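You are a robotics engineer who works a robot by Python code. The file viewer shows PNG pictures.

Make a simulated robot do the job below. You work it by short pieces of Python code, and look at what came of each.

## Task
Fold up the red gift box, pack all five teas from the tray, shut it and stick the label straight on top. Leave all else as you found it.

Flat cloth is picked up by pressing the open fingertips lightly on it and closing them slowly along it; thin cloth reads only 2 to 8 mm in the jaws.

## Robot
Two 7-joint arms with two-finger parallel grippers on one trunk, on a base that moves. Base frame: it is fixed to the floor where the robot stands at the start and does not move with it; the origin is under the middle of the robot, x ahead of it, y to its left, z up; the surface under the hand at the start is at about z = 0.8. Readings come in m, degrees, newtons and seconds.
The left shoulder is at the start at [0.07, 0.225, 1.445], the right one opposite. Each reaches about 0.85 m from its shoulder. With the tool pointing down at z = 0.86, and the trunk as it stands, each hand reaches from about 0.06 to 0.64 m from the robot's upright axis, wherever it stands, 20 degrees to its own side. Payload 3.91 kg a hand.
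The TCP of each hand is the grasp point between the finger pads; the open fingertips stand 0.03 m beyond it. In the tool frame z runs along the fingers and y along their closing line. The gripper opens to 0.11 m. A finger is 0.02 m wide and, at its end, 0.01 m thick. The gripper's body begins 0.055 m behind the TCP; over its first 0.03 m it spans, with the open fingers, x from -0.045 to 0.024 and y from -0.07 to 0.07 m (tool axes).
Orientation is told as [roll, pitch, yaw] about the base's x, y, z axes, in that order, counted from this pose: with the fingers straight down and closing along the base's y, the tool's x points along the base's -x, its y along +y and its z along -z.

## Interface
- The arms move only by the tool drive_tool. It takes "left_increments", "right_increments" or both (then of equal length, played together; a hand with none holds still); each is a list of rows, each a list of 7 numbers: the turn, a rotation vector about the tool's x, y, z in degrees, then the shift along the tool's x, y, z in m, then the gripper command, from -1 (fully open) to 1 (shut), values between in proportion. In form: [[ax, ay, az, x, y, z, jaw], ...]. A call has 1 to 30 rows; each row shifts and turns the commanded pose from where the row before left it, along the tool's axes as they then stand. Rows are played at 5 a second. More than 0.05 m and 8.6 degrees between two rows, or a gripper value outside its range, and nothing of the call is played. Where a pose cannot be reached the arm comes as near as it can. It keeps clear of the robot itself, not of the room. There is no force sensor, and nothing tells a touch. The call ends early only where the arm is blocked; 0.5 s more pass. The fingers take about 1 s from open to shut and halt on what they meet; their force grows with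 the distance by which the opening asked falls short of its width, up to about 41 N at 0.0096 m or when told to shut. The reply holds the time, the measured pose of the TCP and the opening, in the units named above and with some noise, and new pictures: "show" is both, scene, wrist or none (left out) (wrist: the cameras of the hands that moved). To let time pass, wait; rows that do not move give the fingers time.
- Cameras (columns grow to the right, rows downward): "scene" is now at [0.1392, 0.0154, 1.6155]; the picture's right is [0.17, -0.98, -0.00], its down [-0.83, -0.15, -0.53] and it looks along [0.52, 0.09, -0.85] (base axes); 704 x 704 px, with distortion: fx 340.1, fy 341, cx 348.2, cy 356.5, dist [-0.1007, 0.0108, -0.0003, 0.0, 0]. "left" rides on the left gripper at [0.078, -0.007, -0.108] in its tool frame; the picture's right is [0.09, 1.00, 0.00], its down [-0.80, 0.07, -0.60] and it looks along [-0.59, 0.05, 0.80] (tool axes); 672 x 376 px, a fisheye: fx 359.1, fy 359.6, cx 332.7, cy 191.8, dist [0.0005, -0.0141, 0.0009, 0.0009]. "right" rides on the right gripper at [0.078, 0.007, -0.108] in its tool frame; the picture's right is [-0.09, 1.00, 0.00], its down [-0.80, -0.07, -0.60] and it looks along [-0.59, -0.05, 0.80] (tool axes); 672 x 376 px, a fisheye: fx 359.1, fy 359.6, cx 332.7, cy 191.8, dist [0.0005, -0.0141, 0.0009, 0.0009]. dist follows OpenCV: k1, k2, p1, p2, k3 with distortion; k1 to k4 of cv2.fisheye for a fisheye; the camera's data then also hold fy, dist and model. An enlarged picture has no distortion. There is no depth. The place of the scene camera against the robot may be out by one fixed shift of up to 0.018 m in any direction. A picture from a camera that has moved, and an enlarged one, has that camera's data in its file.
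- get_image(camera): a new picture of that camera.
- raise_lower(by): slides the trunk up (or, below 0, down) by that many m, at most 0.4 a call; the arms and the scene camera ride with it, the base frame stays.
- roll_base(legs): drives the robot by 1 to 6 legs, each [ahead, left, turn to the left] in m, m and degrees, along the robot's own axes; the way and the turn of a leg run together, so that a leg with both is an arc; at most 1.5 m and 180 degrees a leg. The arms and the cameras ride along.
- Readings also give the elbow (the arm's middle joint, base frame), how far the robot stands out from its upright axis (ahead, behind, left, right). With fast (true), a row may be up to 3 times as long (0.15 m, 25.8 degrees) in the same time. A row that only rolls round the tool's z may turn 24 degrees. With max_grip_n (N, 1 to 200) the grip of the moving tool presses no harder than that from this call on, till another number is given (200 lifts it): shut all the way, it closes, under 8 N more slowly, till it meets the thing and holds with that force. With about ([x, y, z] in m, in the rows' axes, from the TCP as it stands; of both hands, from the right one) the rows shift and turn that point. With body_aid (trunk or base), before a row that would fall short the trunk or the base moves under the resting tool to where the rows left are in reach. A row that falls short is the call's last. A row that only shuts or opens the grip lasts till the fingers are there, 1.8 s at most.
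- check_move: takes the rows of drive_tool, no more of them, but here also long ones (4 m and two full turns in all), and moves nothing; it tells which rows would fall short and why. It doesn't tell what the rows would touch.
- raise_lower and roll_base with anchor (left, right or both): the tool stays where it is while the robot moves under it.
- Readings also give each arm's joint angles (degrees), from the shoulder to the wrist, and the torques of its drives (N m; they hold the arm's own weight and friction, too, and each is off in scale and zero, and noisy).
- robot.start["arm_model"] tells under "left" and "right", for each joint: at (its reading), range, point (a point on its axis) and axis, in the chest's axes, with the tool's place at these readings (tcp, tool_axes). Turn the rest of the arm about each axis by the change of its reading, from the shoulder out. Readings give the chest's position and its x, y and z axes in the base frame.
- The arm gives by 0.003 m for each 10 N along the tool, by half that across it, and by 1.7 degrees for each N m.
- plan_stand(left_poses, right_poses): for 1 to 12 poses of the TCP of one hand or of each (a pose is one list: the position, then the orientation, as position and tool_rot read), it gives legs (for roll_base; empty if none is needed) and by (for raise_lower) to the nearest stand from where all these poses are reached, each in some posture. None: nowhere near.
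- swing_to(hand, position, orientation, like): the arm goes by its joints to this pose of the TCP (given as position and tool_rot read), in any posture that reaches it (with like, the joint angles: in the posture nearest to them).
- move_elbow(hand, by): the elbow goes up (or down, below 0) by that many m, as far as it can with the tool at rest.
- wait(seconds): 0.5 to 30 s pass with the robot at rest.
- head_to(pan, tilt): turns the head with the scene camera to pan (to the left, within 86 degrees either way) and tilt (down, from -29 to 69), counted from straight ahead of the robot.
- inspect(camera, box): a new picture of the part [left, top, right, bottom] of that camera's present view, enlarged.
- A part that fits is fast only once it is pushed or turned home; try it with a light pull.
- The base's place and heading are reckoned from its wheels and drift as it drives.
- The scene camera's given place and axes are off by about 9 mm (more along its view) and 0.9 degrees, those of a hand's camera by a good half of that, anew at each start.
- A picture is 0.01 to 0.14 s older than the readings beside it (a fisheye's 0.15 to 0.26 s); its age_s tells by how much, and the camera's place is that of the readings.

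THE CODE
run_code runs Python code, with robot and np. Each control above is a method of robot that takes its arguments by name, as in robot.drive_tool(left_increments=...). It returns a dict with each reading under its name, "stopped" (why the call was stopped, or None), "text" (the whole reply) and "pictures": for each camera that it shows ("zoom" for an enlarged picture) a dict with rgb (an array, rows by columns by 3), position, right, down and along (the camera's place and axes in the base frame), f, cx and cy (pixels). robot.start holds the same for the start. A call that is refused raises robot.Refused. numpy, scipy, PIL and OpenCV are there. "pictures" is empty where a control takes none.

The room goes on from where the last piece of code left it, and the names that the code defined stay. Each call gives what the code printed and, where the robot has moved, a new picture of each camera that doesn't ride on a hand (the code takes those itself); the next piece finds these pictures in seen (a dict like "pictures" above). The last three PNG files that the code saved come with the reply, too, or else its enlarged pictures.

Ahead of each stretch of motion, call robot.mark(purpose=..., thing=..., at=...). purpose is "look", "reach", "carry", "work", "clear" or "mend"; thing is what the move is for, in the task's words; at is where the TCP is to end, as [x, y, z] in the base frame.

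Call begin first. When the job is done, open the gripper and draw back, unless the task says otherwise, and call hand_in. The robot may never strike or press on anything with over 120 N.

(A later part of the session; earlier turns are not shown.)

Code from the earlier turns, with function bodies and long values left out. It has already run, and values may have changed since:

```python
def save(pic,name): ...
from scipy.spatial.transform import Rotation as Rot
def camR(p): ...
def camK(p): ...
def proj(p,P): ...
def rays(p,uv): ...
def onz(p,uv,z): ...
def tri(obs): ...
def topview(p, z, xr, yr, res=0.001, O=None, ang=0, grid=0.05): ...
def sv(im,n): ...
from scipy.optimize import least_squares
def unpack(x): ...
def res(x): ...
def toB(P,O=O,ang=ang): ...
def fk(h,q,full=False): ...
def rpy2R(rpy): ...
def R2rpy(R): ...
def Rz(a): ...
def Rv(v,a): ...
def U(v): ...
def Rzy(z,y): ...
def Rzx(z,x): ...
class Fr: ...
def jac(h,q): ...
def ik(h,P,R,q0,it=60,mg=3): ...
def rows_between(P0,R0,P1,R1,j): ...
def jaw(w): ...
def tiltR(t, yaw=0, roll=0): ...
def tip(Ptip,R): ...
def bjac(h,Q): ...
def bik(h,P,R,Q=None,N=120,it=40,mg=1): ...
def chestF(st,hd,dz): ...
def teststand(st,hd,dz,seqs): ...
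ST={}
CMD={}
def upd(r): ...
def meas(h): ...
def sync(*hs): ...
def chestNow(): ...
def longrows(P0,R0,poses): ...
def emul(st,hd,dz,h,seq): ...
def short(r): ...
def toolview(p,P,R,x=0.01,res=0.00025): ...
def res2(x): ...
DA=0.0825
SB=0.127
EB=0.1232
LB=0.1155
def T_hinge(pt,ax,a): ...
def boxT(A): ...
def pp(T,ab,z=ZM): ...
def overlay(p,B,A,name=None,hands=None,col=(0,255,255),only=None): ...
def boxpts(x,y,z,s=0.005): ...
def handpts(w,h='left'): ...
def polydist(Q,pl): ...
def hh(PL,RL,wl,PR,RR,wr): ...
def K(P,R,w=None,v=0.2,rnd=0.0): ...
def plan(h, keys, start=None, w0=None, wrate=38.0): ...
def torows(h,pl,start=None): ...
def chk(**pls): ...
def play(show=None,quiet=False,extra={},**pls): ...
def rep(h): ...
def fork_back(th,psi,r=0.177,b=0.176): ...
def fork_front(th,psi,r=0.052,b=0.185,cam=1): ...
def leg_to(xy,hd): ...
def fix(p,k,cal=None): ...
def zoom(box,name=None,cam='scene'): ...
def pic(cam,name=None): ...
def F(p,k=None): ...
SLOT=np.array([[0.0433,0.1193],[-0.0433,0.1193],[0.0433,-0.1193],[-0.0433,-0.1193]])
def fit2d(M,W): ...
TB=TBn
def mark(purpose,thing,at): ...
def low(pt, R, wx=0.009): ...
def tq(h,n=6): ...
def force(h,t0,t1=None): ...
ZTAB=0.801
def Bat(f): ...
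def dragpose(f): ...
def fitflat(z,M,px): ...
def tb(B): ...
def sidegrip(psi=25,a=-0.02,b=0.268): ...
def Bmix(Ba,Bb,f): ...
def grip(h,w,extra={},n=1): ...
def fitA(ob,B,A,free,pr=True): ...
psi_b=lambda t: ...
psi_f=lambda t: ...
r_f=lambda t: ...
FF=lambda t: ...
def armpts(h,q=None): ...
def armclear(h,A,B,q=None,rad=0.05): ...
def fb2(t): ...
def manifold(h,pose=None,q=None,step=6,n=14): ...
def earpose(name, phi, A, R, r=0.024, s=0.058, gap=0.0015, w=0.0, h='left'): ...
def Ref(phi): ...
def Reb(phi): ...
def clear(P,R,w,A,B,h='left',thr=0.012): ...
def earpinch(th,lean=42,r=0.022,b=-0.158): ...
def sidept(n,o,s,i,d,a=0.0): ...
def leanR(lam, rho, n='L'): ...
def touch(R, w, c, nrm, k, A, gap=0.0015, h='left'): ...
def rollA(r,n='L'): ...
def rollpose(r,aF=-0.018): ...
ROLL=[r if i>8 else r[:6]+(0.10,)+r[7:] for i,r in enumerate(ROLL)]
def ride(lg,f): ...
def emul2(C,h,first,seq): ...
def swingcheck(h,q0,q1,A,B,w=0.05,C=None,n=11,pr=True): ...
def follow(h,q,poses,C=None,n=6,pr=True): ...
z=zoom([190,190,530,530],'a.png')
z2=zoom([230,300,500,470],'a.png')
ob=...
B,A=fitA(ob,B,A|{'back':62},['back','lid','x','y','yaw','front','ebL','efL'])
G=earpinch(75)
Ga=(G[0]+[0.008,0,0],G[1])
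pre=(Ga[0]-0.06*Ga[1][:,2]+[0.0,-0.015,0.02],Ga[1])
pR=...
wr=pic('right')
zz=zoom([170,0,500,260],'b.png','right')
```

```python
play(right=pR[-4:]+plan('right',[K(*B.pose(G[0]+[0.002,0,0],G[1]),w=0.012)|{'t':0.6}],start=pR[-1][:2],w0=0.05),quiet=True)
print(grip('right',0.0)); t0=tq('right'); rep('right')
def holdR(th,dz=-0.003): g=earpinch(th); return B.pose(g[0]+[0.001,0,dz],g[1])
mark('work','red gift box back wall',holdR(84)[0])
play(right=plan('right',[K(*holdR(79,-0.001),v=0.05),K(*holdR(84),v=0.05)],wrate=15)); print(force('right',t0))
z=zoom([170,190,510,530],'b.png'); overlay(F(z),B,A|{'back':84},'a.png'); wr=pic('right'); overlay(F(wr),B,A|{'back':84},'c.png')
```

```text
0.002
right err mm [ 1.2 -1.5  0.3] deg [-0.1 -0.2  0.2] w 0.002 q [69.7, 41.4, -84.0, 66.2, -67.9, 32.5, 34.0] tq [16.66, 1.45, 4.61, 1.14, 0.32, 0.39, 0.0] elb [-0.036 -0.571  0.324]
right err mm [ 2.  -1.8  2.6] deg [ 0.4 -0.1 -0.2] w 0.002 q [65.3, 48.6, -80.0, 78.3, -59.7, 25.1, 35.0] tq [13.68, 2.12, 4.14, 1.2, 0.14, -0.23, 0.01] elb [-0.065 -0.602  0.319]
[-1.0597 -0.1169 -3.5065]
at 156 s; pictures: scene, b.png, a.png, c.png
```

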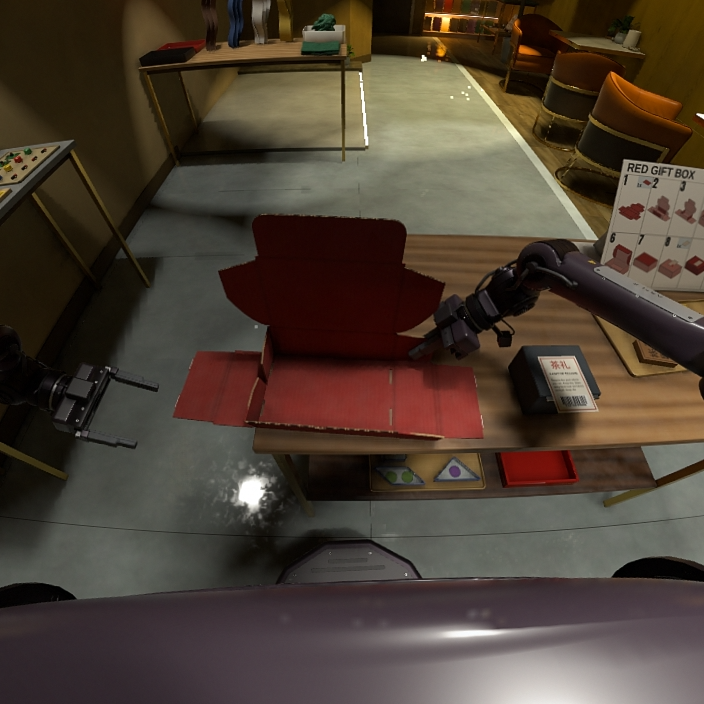

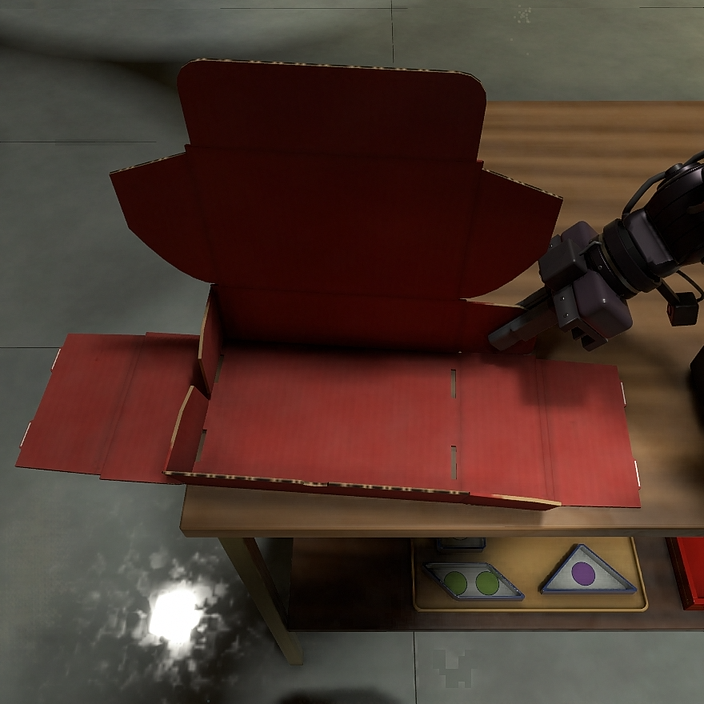

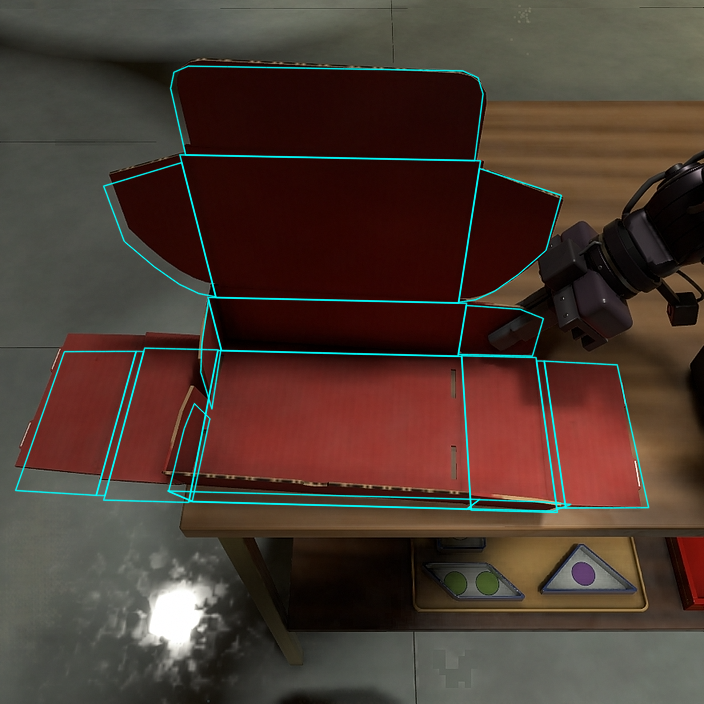

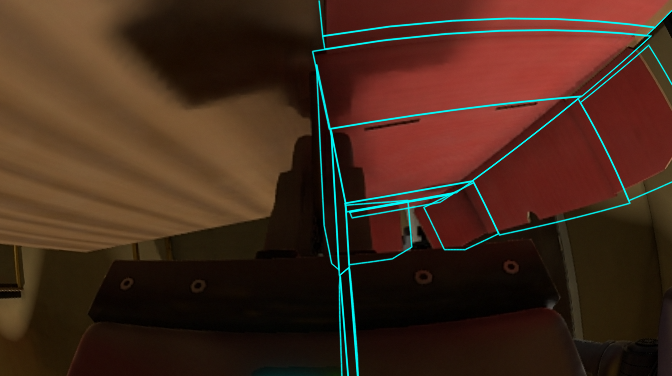

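```python
def fitA(ob,B,A,free,pr=True):
    def mk(x):
        A2=dict(A); o=B.o.copy(); R=B.R.copy()
        for n,v in zip(free,x):
            if n=='x': o[0]+=v/1000
            elif n=='y': o[1]+=v/1000
            elif n=='z': o[2]+=v/1000
            elif n=='yaw': R=Rz(v)@R
            elif n=='roll': R=R@Rv([1,0,0],v)
            elif n=='pitch': R=R@Rv([0,1,0],v)
            else: A2[n]=A.get(n,0)+v
        return Fr(o,R=R),A2
    def rs(x):
        B2,A2=mk(x); T=boxT(A2)
        return np.concatenate([(proj(F(p),B2.p(pp(T[k],ab)))[0]-uv)*(1 if p['k']=='S' else 0.4) for p,k,ab,uv in ob]+[0.01*x])
    s=least_squares(rs,np.zeros(len(free)),loss='soft_l1',f_scale=2); B2,A2=mk(s.x)
    if pr: print(tb(B2),'z %.4f'%B2.o[2],'rp',np.round(Rot.from_matrix(B2.R).as_euler('xyz',degrees=True)[:2],1),{k:round(float(v),1) for k,v in A2.items()},'res',np.round(s.fun[:-len(free)]).astype(int))
    return B2,A2
ob=[(z,'base',SLOT[2],(453,384)),(z,'base',SLOT[3],(453,463)),(z,'front',(-0.16,EB),(166,473)),(z,'front',(-0.16,-EB),(469,493)),(z,'efL',(-0.1423,0.1995),(191,387)),(z,'lid',(0.162,LB),(216,283)),(z,'lid',(0.162,-LB),(461,298)),(z,'dR',(0.289,-0.184),(562,199)),(z,'dL',(0.289,0.184),(111,174)),(z,'lid',(0.32,LB),(186,145)),(z,'lid',(0.32,-LB),(483,162)),(z,'iL',(0.0765,0.2865),(67,334)),(z,'iL',(-0.0765,0.2865),(15,466)),(z,'iR',(0.0765,-0.2865),(616,366)),(z,'iR',(-0.0765,-0.2865),(640,507))]
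B2,A2=fitA(ob,B,A|{'back':84},['back','lid','x','y','yaw','front','z','roll','oR'])
B3,A3=fitA(ob,B,A|{'back':84},['back','lid','x','y','yaw','front'])
wl=pic('left'); zz=zoom([240,60,560,300],None,'left'); overlay(F(zz),B3,A3,'a.png')
```

```text
(array([ 0.1101, -0.1282]), np.float64(-3.74)) z 0.7995 rp [0.8 0. ] {'back': 83.5, 'front': 74.2, 'efL': 95.8, 'lid': 3.9, 'ebL': 93.3, 'oR': 1.4} res [ 0  0  0  0 -3  0  1  0  2  1  3  1 -3  0  1  0 -1 -1  0  1  0  0  1 -1  0  1 -1 -1  0  0]
(array([ 0.1098, -0.1288]), np.float64(-4.13)) z 0.8010 rp [0. 0.] {'back': 84.2, 'front': 73.9, 'efL': 95.8, 'lid': 3.4, 'ebL': 93.3} res [ 1  0  1  0 -4 -1  0  0  1  1  3  1 -2  0  1 -2 -2  0 -3  1 -2 -1  4 -1  2  0  1  0  1  2]
at 156 s; pictures: a.png
```

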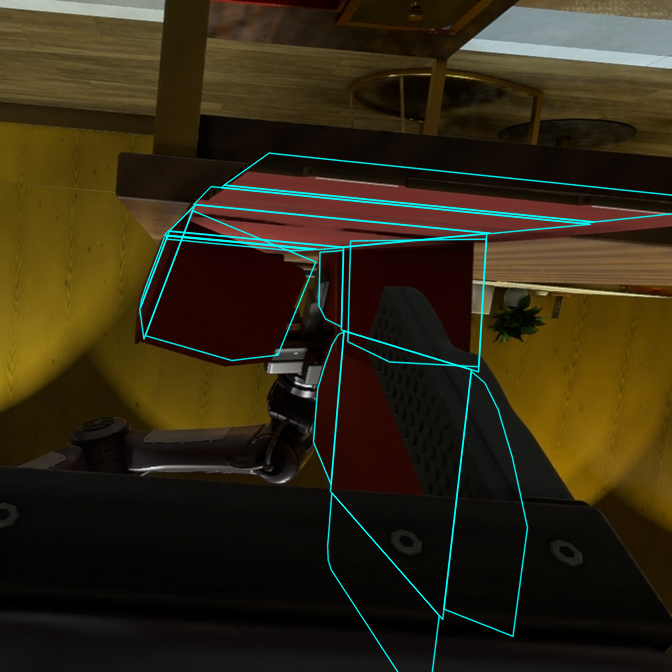

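```python
B=Fr(B3.p([-0.0015,0.0,0]),B3.ang+0.3); A=A3|{'lid':3.5}
def about(pose,pt,ax,deg): Rr=Rv(ax,deg); return np.array(pt)+Rr@(pose[0]-pt),Rr@pose[1]
H84=about(CMD['right'],B.p([0,-SB,0]),B.R[:,0],-1.8)
G=rollpose(ROLL[0])
pL=plan('left',[K(*B.pose(G[0]+[0,0.04,-0.012],G[1]),rnd=0.025,v=0.12),K(*B.pose(G[0]+[0,0,-0.008],G[1]),v=0.08)])
for P_,R_,w in pL: print(np.round(B.inv(P_),3),clear(*B.ipose(P_,R_),w,A,B))
pRoll=plan('left',[K(*B.pose(*rollpose(r)),w=r[6],v=0.1) for r in ROLL],start=pL[-1][:2]); print(chk(left=pL+pRoll))
mark('reach','red gift box left side wall',pL[-1][0])
play(left=pL,right=plan('right',[K(*H84,v=0.01)]))
z=zoom([170,250,450,530]); overlay(F(z),B,A,'a.png'); wl=pic('left'); overlay(F(wl),B,A,'b.png')
```

```text
[-0.088  0.332  0.037] {}
[-0.084  0.328  0.017] {}
[-0.079  0.324 -0.004] {}
[-0.075  0.319 -0.018] {}
[-0.073  0.308 -0.025] {}
[-0.073  0.294 -0.024] {}
[-0.073  0.28  -0.023] {'fing:iL': 8.4}
every row is in reach
left err mm [0.1 1.  0.1] deg [0.2 0.2 0. ] w 0.0998 q [58.8, 61.1, -97.4, 65.2, -54.0, 62.3, -2.1] tq [15.7, 9.12, 4.04, 0.06, 0.05, 1.33, 0.01] elb [-0.163  0.311  0.32 ]
right err mm [ 0.6 -1.9  2.6] deg [ 1.2 -0.5  0. ] w 0.002 q [65.6, 48.6, -80.1, 79.1, -60.1, 23.9, 35.8] tq [14.13, 2.24, 4.35, 1.64, -0.22, -0.4, 0.06] elb [-0.063 -0.601  0.32 ]
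at 157 s; pictures: scene, a.png, b.png
```

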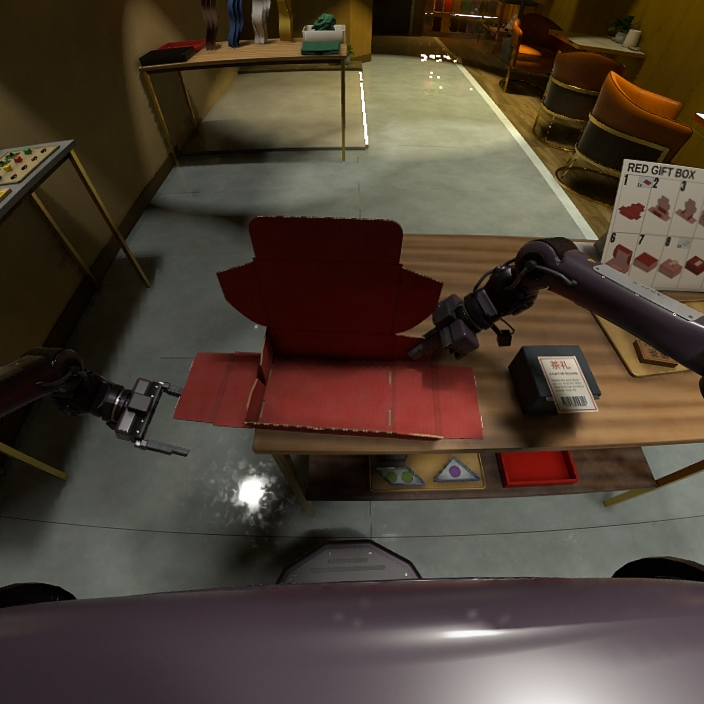

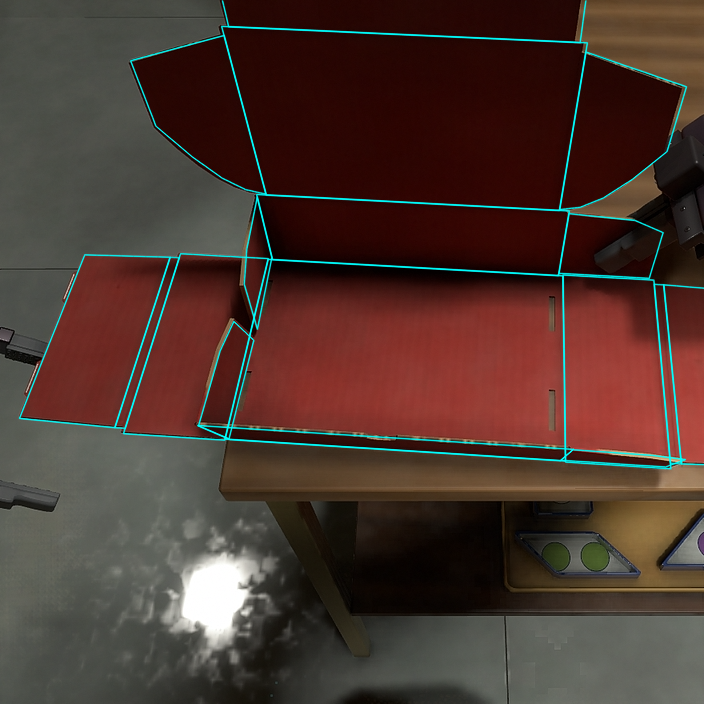

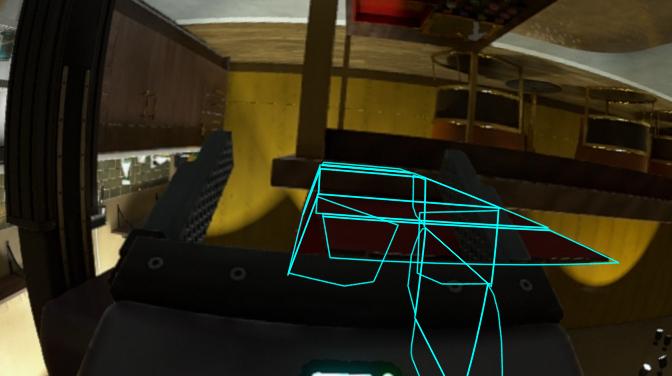

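```python
def rollkeys(i0,i1,v=0.09): return [K(*B.pose(*rollpose(r)),w=r[6],v=v) for r in ROLL[i0:i1]]
mark('work','red gift box left side wall',B.pose(*rollpose(ROLL[-1]))[0])
play(left=plan('left',rollkeys(0,7))); rep('right')
z=zoom([170,250,450,530],'c.png'); overlay(F(z),B,A|rollA(ROLL[6]),'a.png'); wl=pic('left'); overlay(F(wl),B,A|rollA(ROLL[6]),'b.png')
```

```text
left err mm [ 1.4 -0.4 -1.1] deg [ 0.  -0.2  0.4] w 0.0998 q [68.0, 78.8, -79.0, 125.4, -53.0, 9.7, 35.9] tq [10.58, 4.69, 5.2, 1.01, 0.86, 0.63, -0.09] elb [-0.226  0.345  0.38 ]
right err mm [ 1.  -2.7  2.3] deg [ 0.5 -0.1  0.1] w 0.002 q [66.1, 48.2, -80.3, 78.8, -60.7, 23.5, 35.8] tq [12.52, 2.74, 3.85, 1.32, -0.01, -0.45, 0.04] elb [-0.063 -0.599  0.321]
at 161 s; pictures: scene, c.png, a.png, b.png
```

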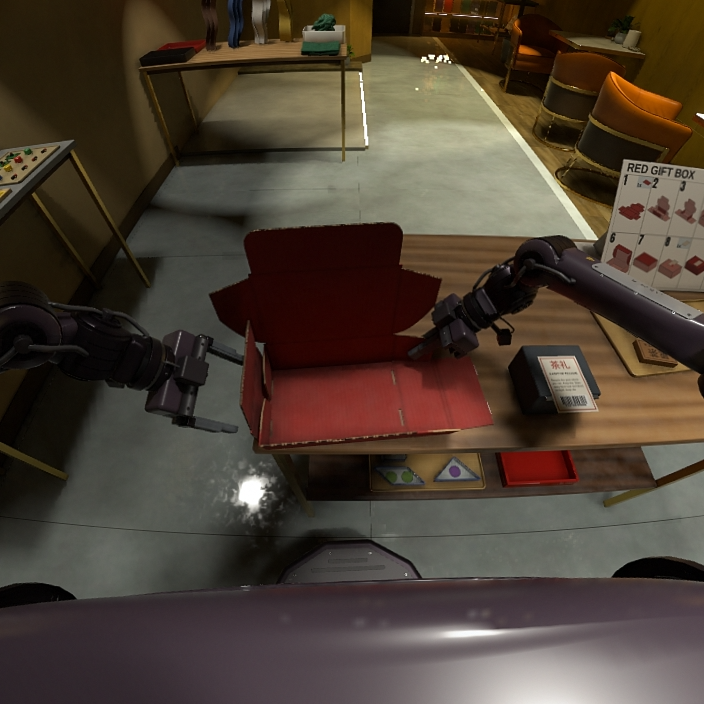

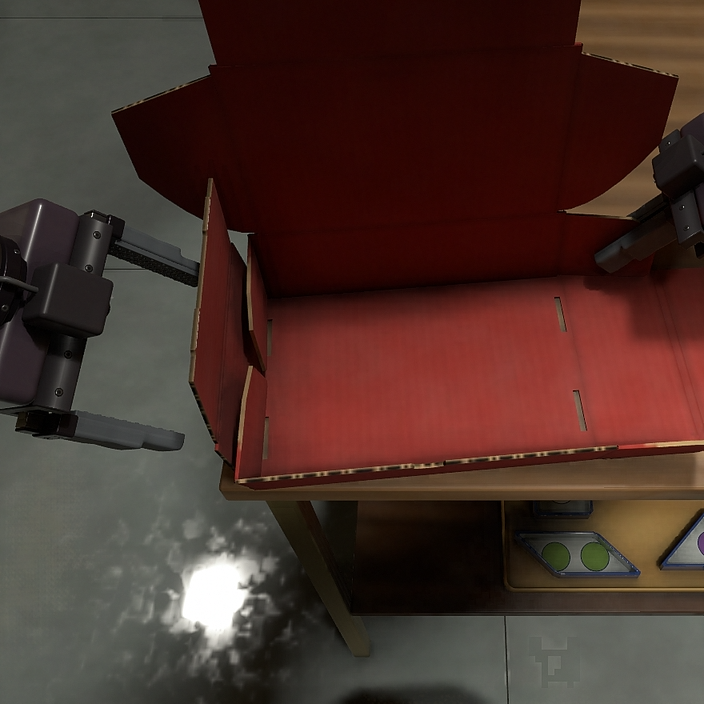

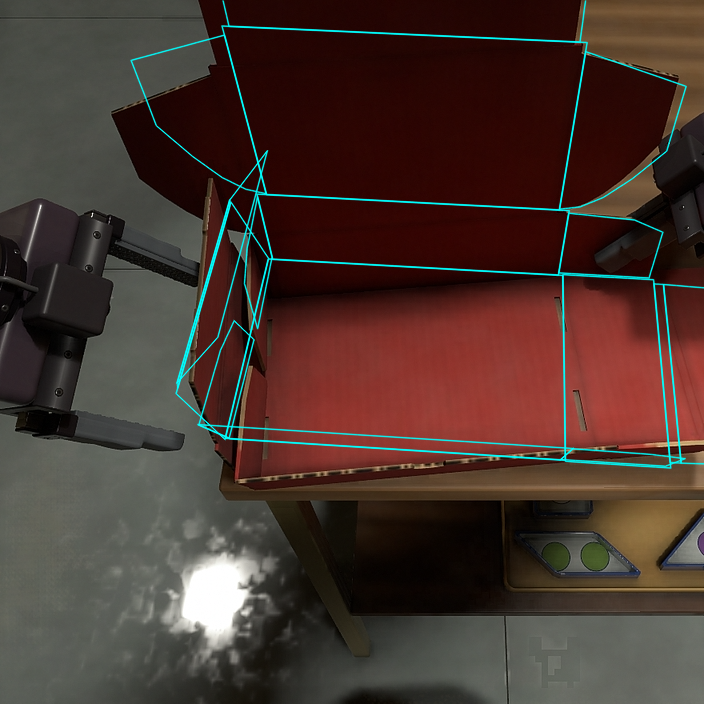

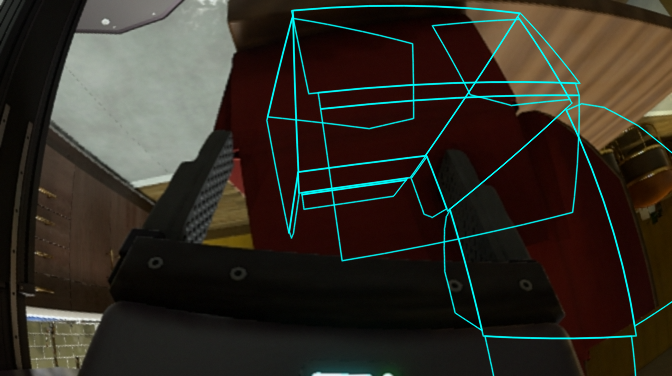

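```python
ob=[(z,'base',SLOT[2],(561,314)),(z,'base',SLOT[3],(579,410)),(z,'base',SLOT[0],(269,338)),(z,'base',SLOT[1],(266,438)),(z,'front',(-0.16,EB),(238,481)),(z,'front',(-0.16,-EB),(617,447)),(z,'efL',(-0.1423,0.1995),(250,367)),(z,'ebL',(0.1423,0.1995),(252,331)),(z,'lid',(0.162,LB),(262,230)),(z,'lid',(0.162,-LB),(560,210)),(z,'dR',(0.289,-0.184),(678,77)),(z,'dL',(0.289,0.184),(112,113)),(z,'lid',(0.32,LB),(209,67)),(z,'lid',(0.32,-LB),(581,44)),
(z,'iL',(0.0765,0.2865),(211,179)),(z,'iL',(-0.0765,0.2865),(191,383)),(z,'oL',(0.0833,0.204),(231,243)),(z,'oL',(-0.0833,0.204),(216,453))]
B2,A2=fitA(ob,B,A|{'oL':75,'sL':15,'iL':15},['back','lid','x','y','yaw','front','roll','z','oL','iL','efL','ebL'])
overlay(F(z),B2,A2,'a.png'); overlay(F(wl),B2,A2,'b.png'); print(clear(*B2.ipose(*meas('left')),0.1,A2,B2)); print(B2.ipose(*meas('left'))[0])
```

```text
(array([ 0.09 , -0.142]), np.float64(5.39)) z 0.7989 rp [0. 0.] {'back': 84.8, 'front': 74.0, 'efL': 94.7, 'lid': 2.4, 'ebL': 92.6, 'oL': 82.9, 'sL': 15.0, 'iL': -5.0} res [ 0  0  1  0  1  0  1 -1 -3  0  1 -1  0  1  0 -2 -3  3 -3  1  0 -1  0  0  0  0  1  0  0  0  0  0  0  1  0 -2]
{'fing:iL': 0.5}
[-0.0315  0.166   0.1283]
at 161 s; pictures: a.png, b.png
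```

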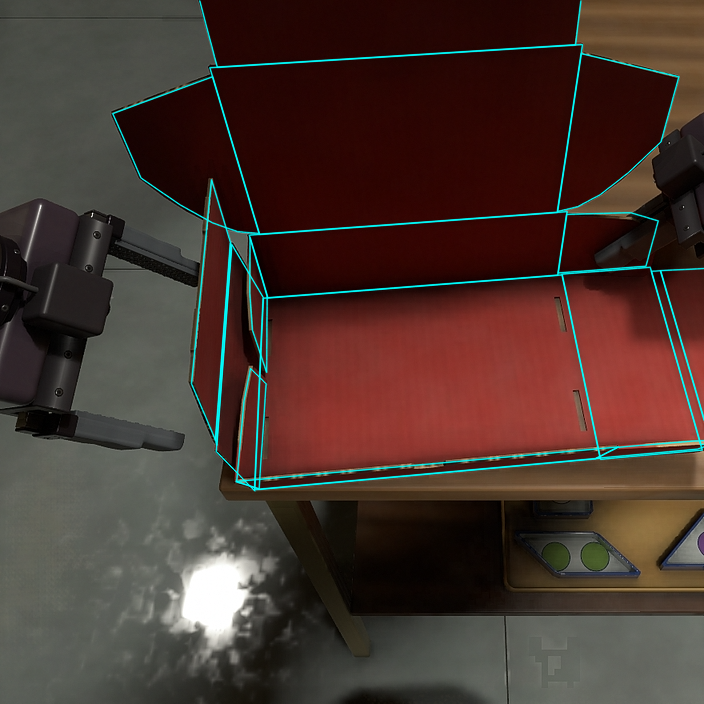

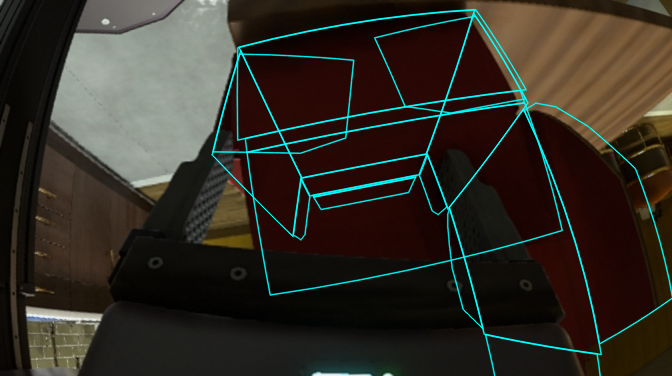

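```python
B=Fr([B2.o[0],B2.o[1],ZTAB],B2.ang); A=A2|{'sL':5,'iL':5}
P,R=B.ipose(*meas('left')); f2=P+R@[0,np.sign(R[0,1])*0.055,0.03]; T=boxT(A)['iL']; loc=(f2-T[:3,3])@T[:3,:3]; print(f2,loc,loc[1]-0.212,np.sign(R[0,1]))
aF=loc[0]; d0=loc[1]-0.212
P1=[(83,5,5,d0,33,11,0.10),(88,8,8,d0,31,6,0.09),(91,16,15,d0+.001,27,2,0.075),(91,26,24,d0+.003,22,0,0.06),(91,36,33,d0+.005,17,0,0.06),(91,44,41,d0+.007,14,0,0.06)]
def rp(r,aF):
    c,nr=sidept('L',*r[:4],aF); return touch(leanR(r[4],r[5]),r[6],c,nr,'iL',rollA(r))
for r in P1:
    G=rp(r,aF); print(r[:3],np.round(G[0],3),clear(*G,r[6],A|rollA(r),B,thr=0.015))
pL=plan('left',[K(*B.pose(*rp(r,aF)),w=r[6],v=0.05) for r in P1[1:]],wrate=20); print(len(pL),chk(left=pL))
```

```text
[0.0244 0.1403 0.1144] [ 0.0244  0.2406 -0.0037] 0.028585347138978756 1.0
(83, 5, 5) [-0.034  0.161  0.126] {'fing:sL': 9.1, 'fing:iL': 0.4}
(88, 8, 8) [-0.028  0.146  0.134] {'fing:sL': 15.0, 'fing:iL': 0.8}
(91, 16, 15) [-0.019  0.128  0.138] {'fing:iL': 0.1}
(91, 26, 24) [-0.011  0.112  0.136] {'fing:iL': 1.3}
(91, 36, 33) [-0.011  0.099  0.127] {'fing:iL': 1.5}
(91, 44, 41) [-0.011  0.091  0.119] {'fing:iL': 1.3}
10 every row is in reach
at 161 s; pictures: scene
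```

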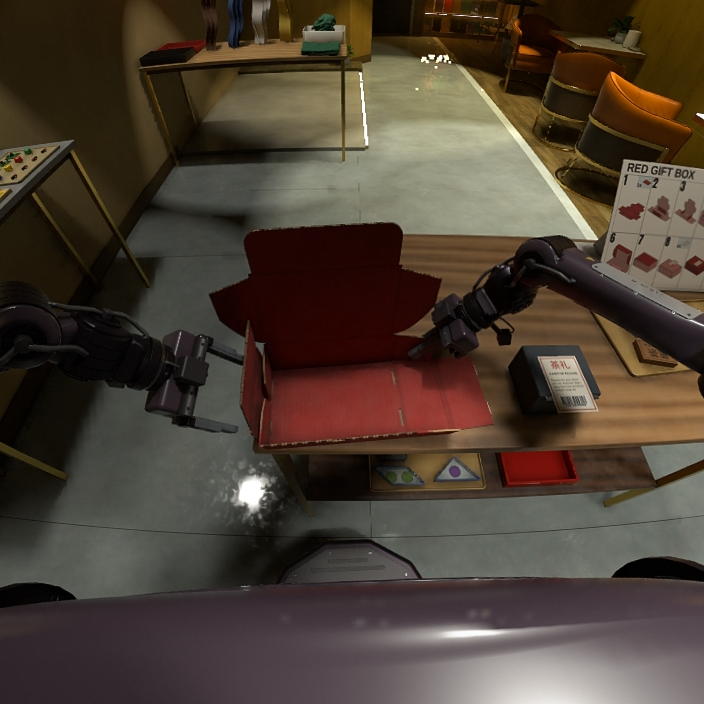

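```python
def Byaw(B,deg):
    h=B.p([DA,-EB,0]); return Fr(h+Rz(deg)@(B.o-h),B.ang+deg)
P1=[(88,8,8,d0+.001,31,3,0.095),(91,16,15,d0+.003,27,0,0.08),(91,26,24,d0+.006,22,-2,0.06),(91,36,33,d0+.009,17,-2,0.06),(91,44,41,d0+.012,14,-2,0.06)]
def rp(r,aF,yw=-3):
    c,nr=sidept('L',*r[:4],aF); return touch(Rz(yw)@leanR(r[4],r[5]),r[6],c,nr,'iL',rollA(r))
pL=plan('left',[K(*Byaw(B,-1.0*(i+1)).pose(*rp(r,aF)),w=r[6],v=0.05) for i,r in enumerate(P1[:4])],wrate=20)
play(left=pL); rep('right')
z=zoom([170,250,450,530],'c.png'); overlay(F(z),Byaw(B,-4),A|rollA(P1[3]),'a.png'); wl=pic('left','b.png')
```

```text
left err mm [1.2 0.8 1.1] deg [ 0.7 -0.4  0.3] w 0.0605 q [88.1, 46.7, -90.9, 108.8, -75.0, 7.8, 59.5] tq [17.07, -1.74, 6.19, 0.81, 0.89, 0.61, -0.08] elb [-0.075  0.271  0.397]
right err mm [ 1.2 -4.5  2.8] deg [ 0.5 -0.2 -0.2] w 0.002 q [66.8, 48.5, -81.1, 79.1, -60.3, 23.9, 36.3] tq [12.74, 0.59, 3.77, 1.99, 0.13, -0.05, 0.07] elb [-0.065 -0.599  0.321]
at 164 s; pictures: scene, c.png, a.png, b.png
```

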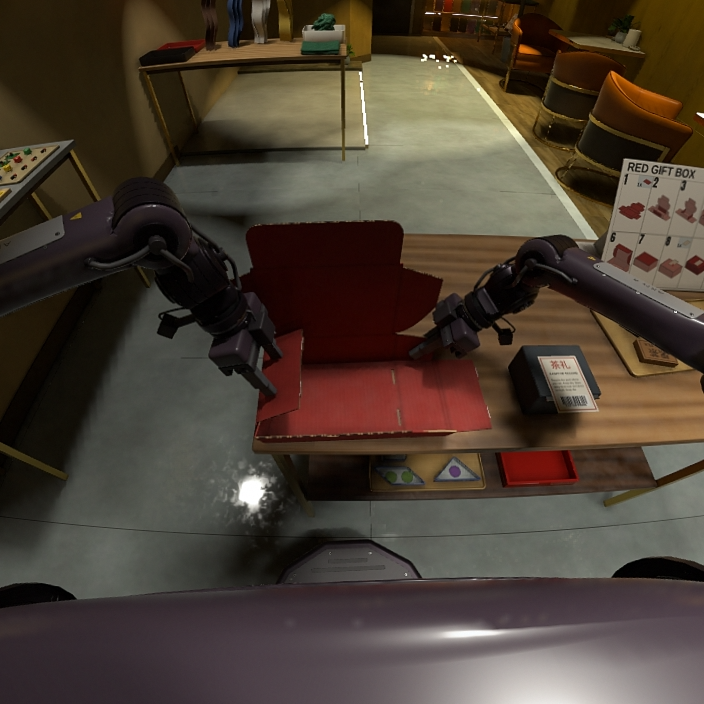

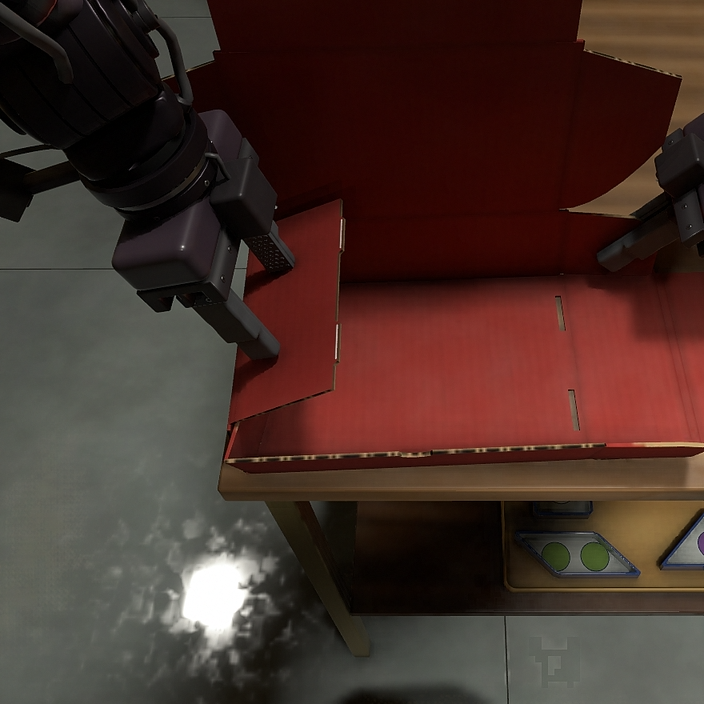

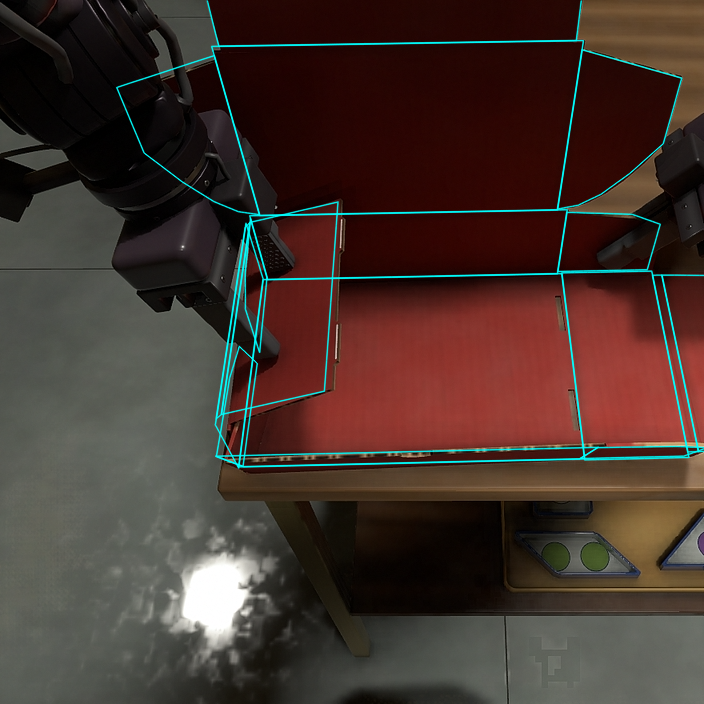

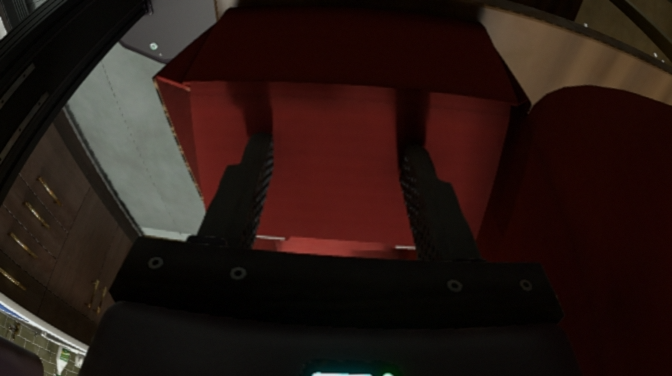

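```python
def br(p,name,g=0.55): sv((255*(p['rgb']/255.)**g).astype(np.uint8),name)
zz=zoom([130,0,330,200],None,'left'); br(zz,'a.png'); zy=zoom([400,0,600,200],None,'left'); br(zy,'b.png')
z3=zoom([240,380,320,460],None); br(z3,'c.png',0.7)
```

```text
at 164 s; pictures: a.png, b.png, c.png
```

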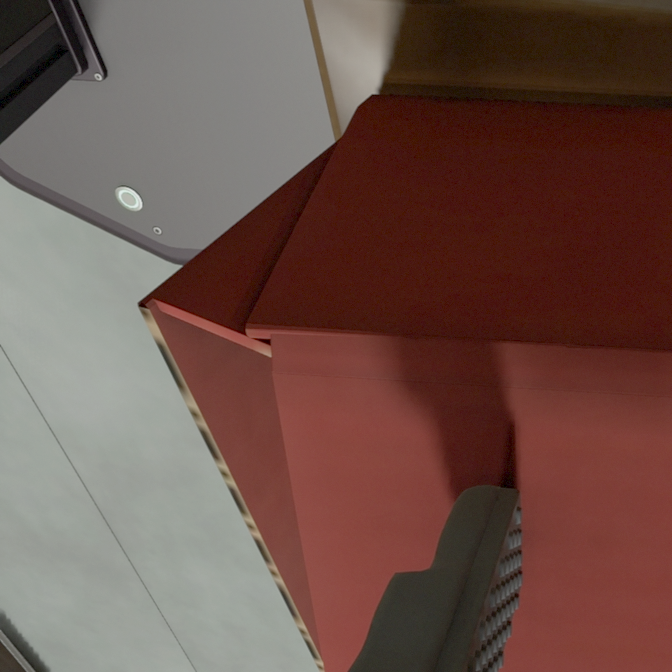

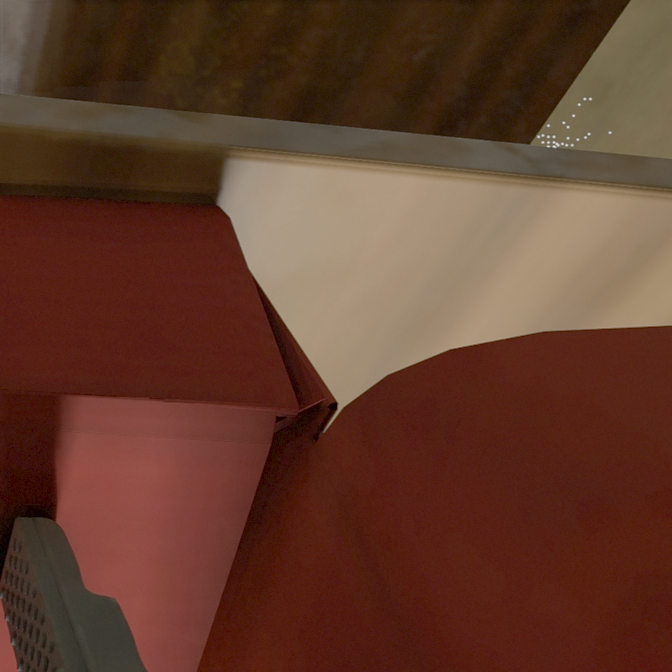

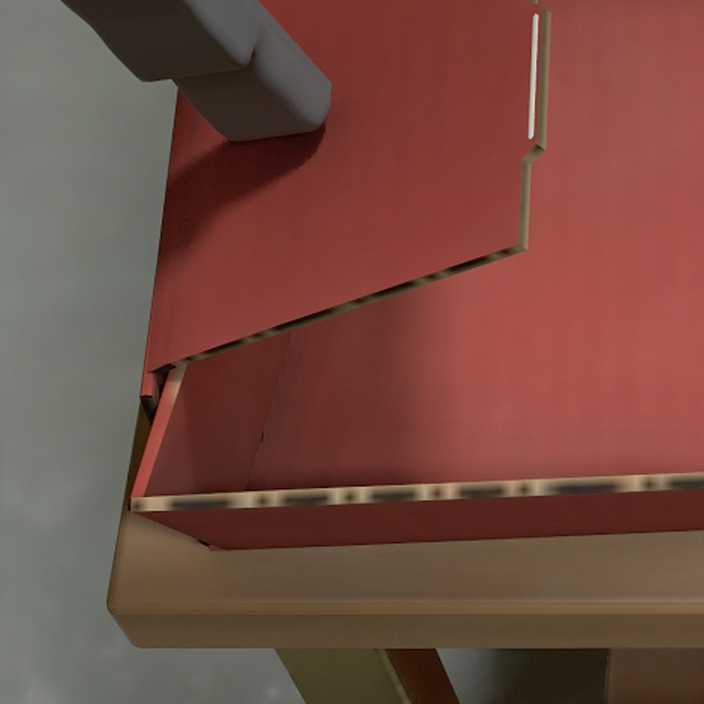

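```python
ob=[(z,'base',SLOT[2],(560,313)),(z,'base',SLOT[3],(574,410)),(z,'front',(-0.16,EB),(225,461)),(z,'front',(-0.16,-EB),(606,445)),(z,'lid',(0.162,-LB),(560,209)),(z,'dR',(0.289,-0.184),(681,77)),(z,'lid',(0.32,LB),(214,51)),(z,'lid',(0.32,-LB),(583,41)),
(z,'iL',(0.0765,0.2865),(342,200)),(z,'iL',(-0.0765,0.2865),(334,390)),(z3,'oL',(-0.0833,0.204),(150,395)),(z3,'front',(-DA,EB),(210,546))]
B2,A2=fitA(ob,Byaw(B,-3),A|{'oL':93,'sL':60,'iL':5},['back','x','y','yaw','front','oL','sL'])
B=B2;A=A2
def f2loc(h='left',k='iL',w=None):
    P,R=B.ipose(*meas(h)); w=ST[h+'_gripper_width']; T=boxT(A)[k]
    for s in (1,-1):
        f2=P+R@[0,s*np.sign(R[0,1])*(w/2+0.005),0.03]; loc=(f2-T[:3,3])@T[:3,:3]; print(np.round(f2,4),'a %.4f d %.4f n %.4f'%(loc[0],abs(loc[1])-0.212,loc[2]))
f2loc()
```

```text
(array([ 0.0956, -0.1381]), np.float64(2.34)) z 0.8010 rp [0. 0.] {'back': 84.7, 'front': 75.0, 'efL': 94.7, 'lid': 2.4, 'ebL': 92.6, 'oL': 95.7, 'sL': 51.0, 'iL': 5.0} res [-1  0 -2  0 -4  0 -2  1 -2  0  1  0 -3  0  1  0  1 -1  0  0  0  1  5 -1]
[0.0297 0.09   0.1004] a 0.0297 d 0.0285 n -0.0040
[-0.0406  0.0944  0.1026] a -0.0406 d 0.0257 n -0.0081
at 164 s; pictures: none, as the robot has not moved
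```

```python
aF=0.0297
H89=about(CMD['right'],B.p([DA,0,0.0027]),B.R[:,1],-4.5)
P1=[(95,60,8,0.031,15,-1,0.06),(94,70,11,0.034,13,-1,0.06),(93,77,16,0.037,11,-1,0.06)]
pL=plan('left',[K(*B.pose(*rp(r,aF,-2)),w=r[6],v=0.025) for r in P1],wrate=20); t0=tq('left')
play(left=pL,right=plan('right',[K(*H89,v=0.01)])); print(force('left',t0))
z=zoom([220,310,400,490],'c.png'); overlay(F(z),B,A|rollA(P1[-1])|{'back':89},'a.png'); wl=pic('left'); br(wl,'b.png',0.7)
```

```text
left err mm [3.1 2.8 8.3] deg [ 0.6 -1.1  0.6] w 0.0605 q [92.9, 40.5, -98.6, 108.6, -73.5, 3.9, 66.8] tq [10.65, -5.42, 3.04, 0.38, 1.95, 0.84, -0.12] elb [-0.056  0.243  0.416]
right err mm [-0.6 -5.8  3. ] deg [ 0.8  1.6 -0.8] w 0.0025 q [64.9, 50.8, -80.0, 82.6, -57.4, 21.3, 36.5] tq [11.98, -0.48, 3.89, 4.02, 0.54, 0.64, -0.6] elb [-0.072 -0.61   0.321]
[  0.5069 -10.4489 -19.4656]
at 166 s; pictures: scene, c.png, a.png, b.png
```

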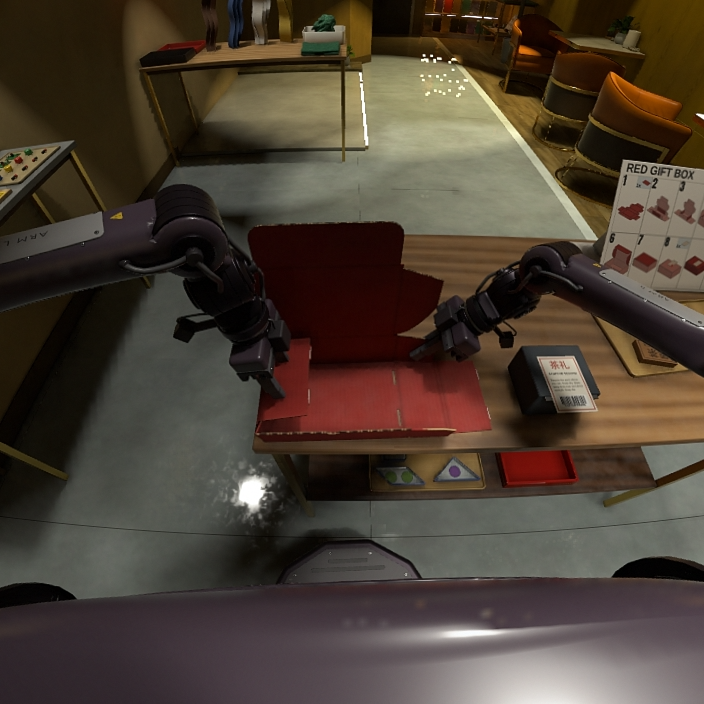

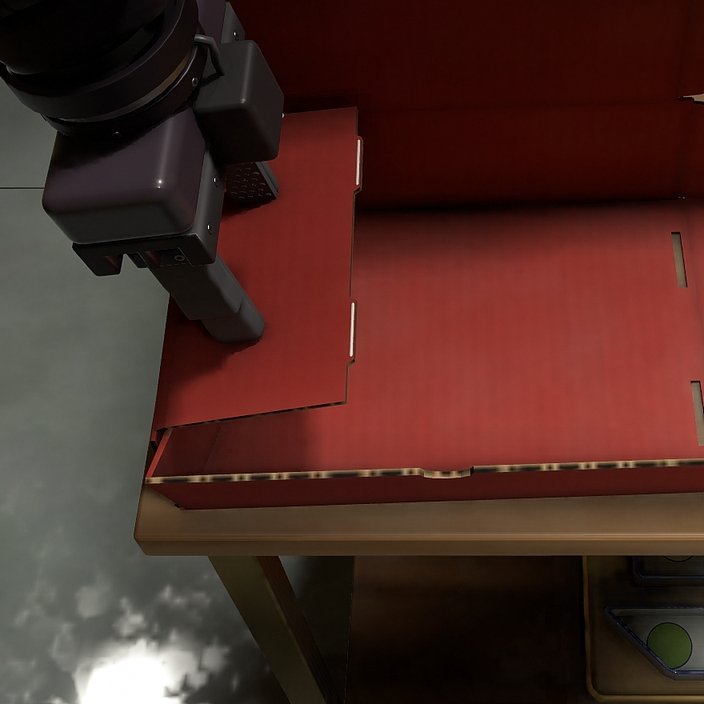

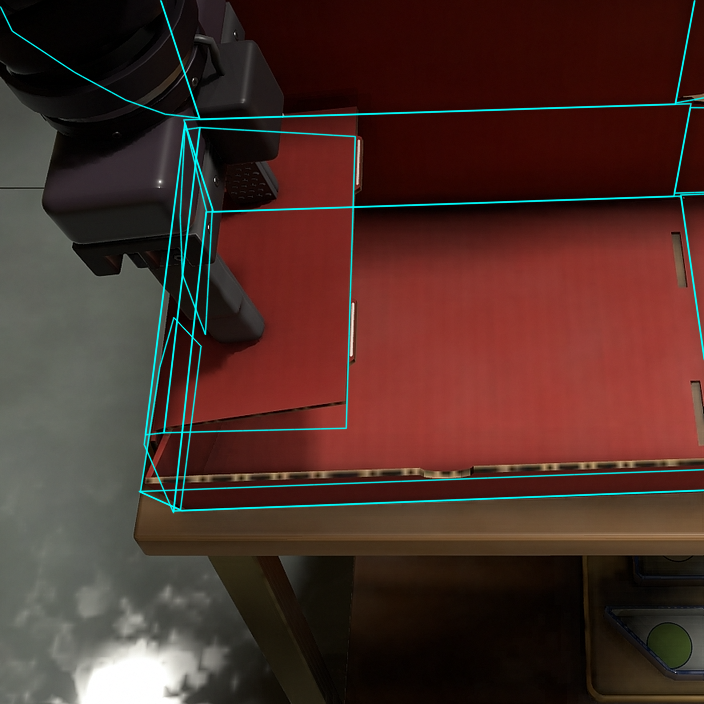

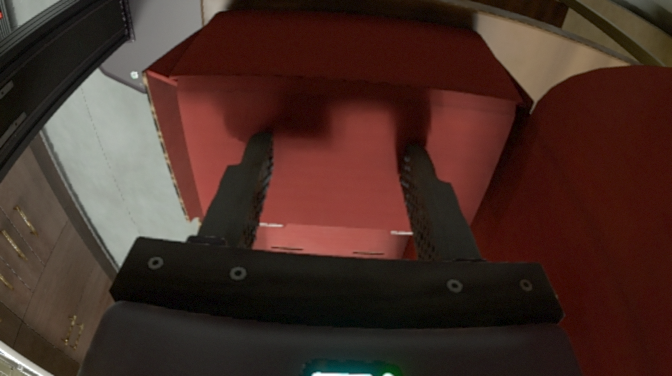

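```python
r_=(88,68,8,0.032,12,-1,0.06)
pL=plan('left',[K(*B.pose(*rp(r_,aF,-2)),v=0.02)]); print(B.inv(CMD['left'][0]),B.inv(meas('left')[0]),B.inv(pL[-1][0]))
play(left=pL); print(force('left',t0)); rep('right')
z=zoom([220,310,400,490],'c.png'); overlay(F(z),B,A|rollA(r_)|{'back':89},'a.png'); wl=pic('left'); br(wl,'b.png',0.7)
```

```text
[-0.0047  0.0836  0.1098] [-0.0025  0.0873  0.1181] [-0.0046  0.0999  0.1221]
left err mm [ 1.4 -2.  -0.4] deg [-0.  -0.   0.2] w 0.0606 q [97.5, 43.4, -102.9, 109.9, -70.2, 8.2, 65.3] tq [17.36, 0.12, 5.21, -0.34, 0.1, 0.11, -0.04] elb [-0.064  0.254  0.428]
[ 2.7909  4.0757 -0.2927]
right err mm [ 0.4 -4.3  3.7] deg [ 0.4 -0.1  0.3] w 0.002 q [64.9, 51.6, -79.8, 84.2, -56.7, 20.6, 35.5] tq [12.29, 0.71, 4.53, 2.24, 0.72, 0.06, 0.05] elb [-0.078 -0.613  0.32 ]
at 168 s; pictures: scene, c.png, a.png, b.png
```

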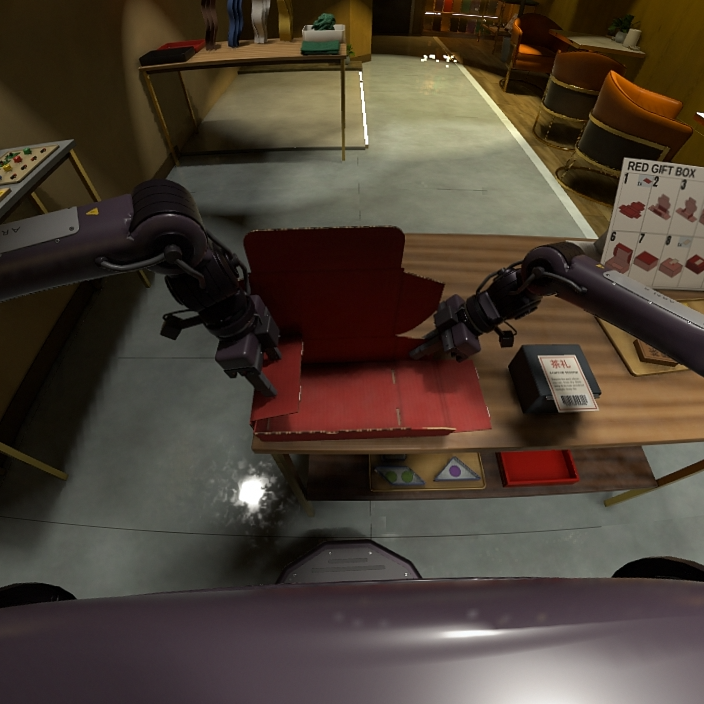

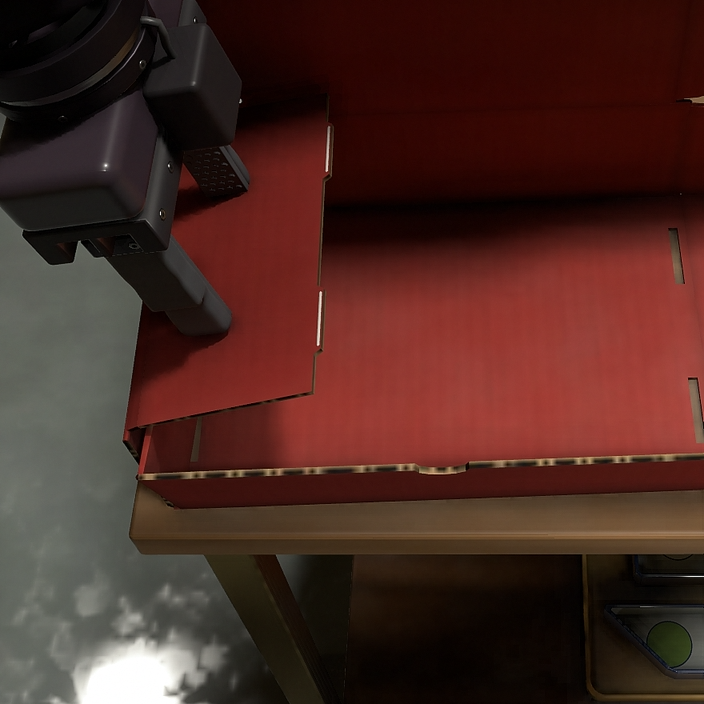

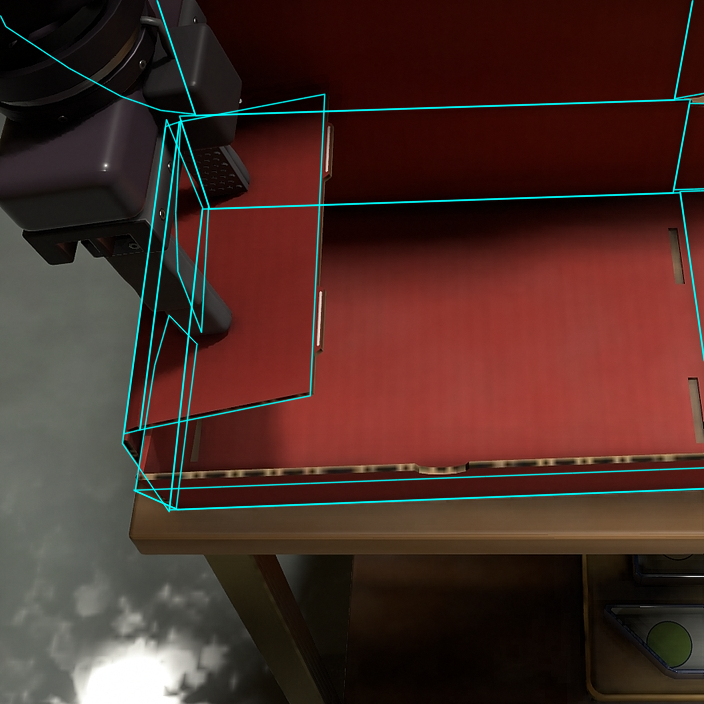

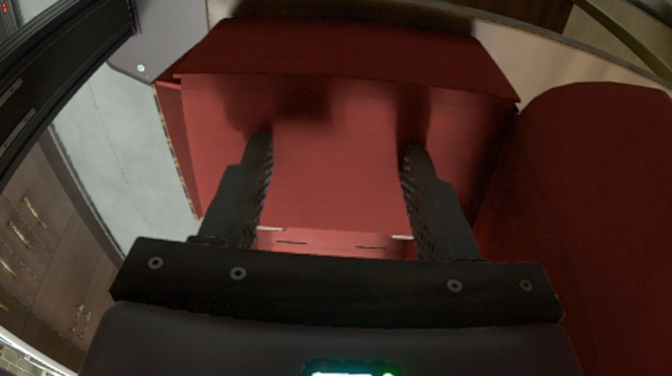

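```python
A|={'back':89,'front':79,'oL':88,'sL':68,'iL':8}
t0=tq('left')
for r_ in [(88,76,12,0.034,10,-1,0.06),(88,83,18,0.036,9,-1,0.06)]:
    play(left=plan('left',[K(*B.pose(*rp(r_,aF,-1)),v=0.015)])); f=force('left',t0); print(r_,f)
    if np.linalg.norm(f)>14: break
z=zoom([220,310,400,490],'c.png'); overlay(F(z),B,A|rollA(r_),'a.png'); wl=pic('left'); br(wl,'b.png',0.7)
```

```text
left err mm [ 1.4 -1.5  3.5] deg [-0.4 -0.8  0. ] w 0.0601 q [97.3, 41.1, -103.1, 109.5, -71.0, 6.4, 67.7] tq [15.94, -1.81, 4.23, 0.05, 0.34, 0.16, 0.01] elb [-0.057  0.245  0.425]
(88, 76, 12, 0.034, 10, -1, 0.06) [-0.9665 -3.5632 -4.8897]
left err mm [1.7 0.8 6.8] deg [ 0.3 -0.9  0.2] w 0.0603 q [97.1, 39.1, -103.5, 108.6, -72.0, 5.5, 68.7] tq [11.54, -3.68, 3.12, -0.1, 1.56, 0.16, 0.07] elb [-0.051  0.237  0.427]
(88, 83, 18, 0.036, 9, -1, 0.06) [ -0.2488 -10.8156 -17.3601]
at 170 s; pictures: scene, c.png, a.png, b.png
```

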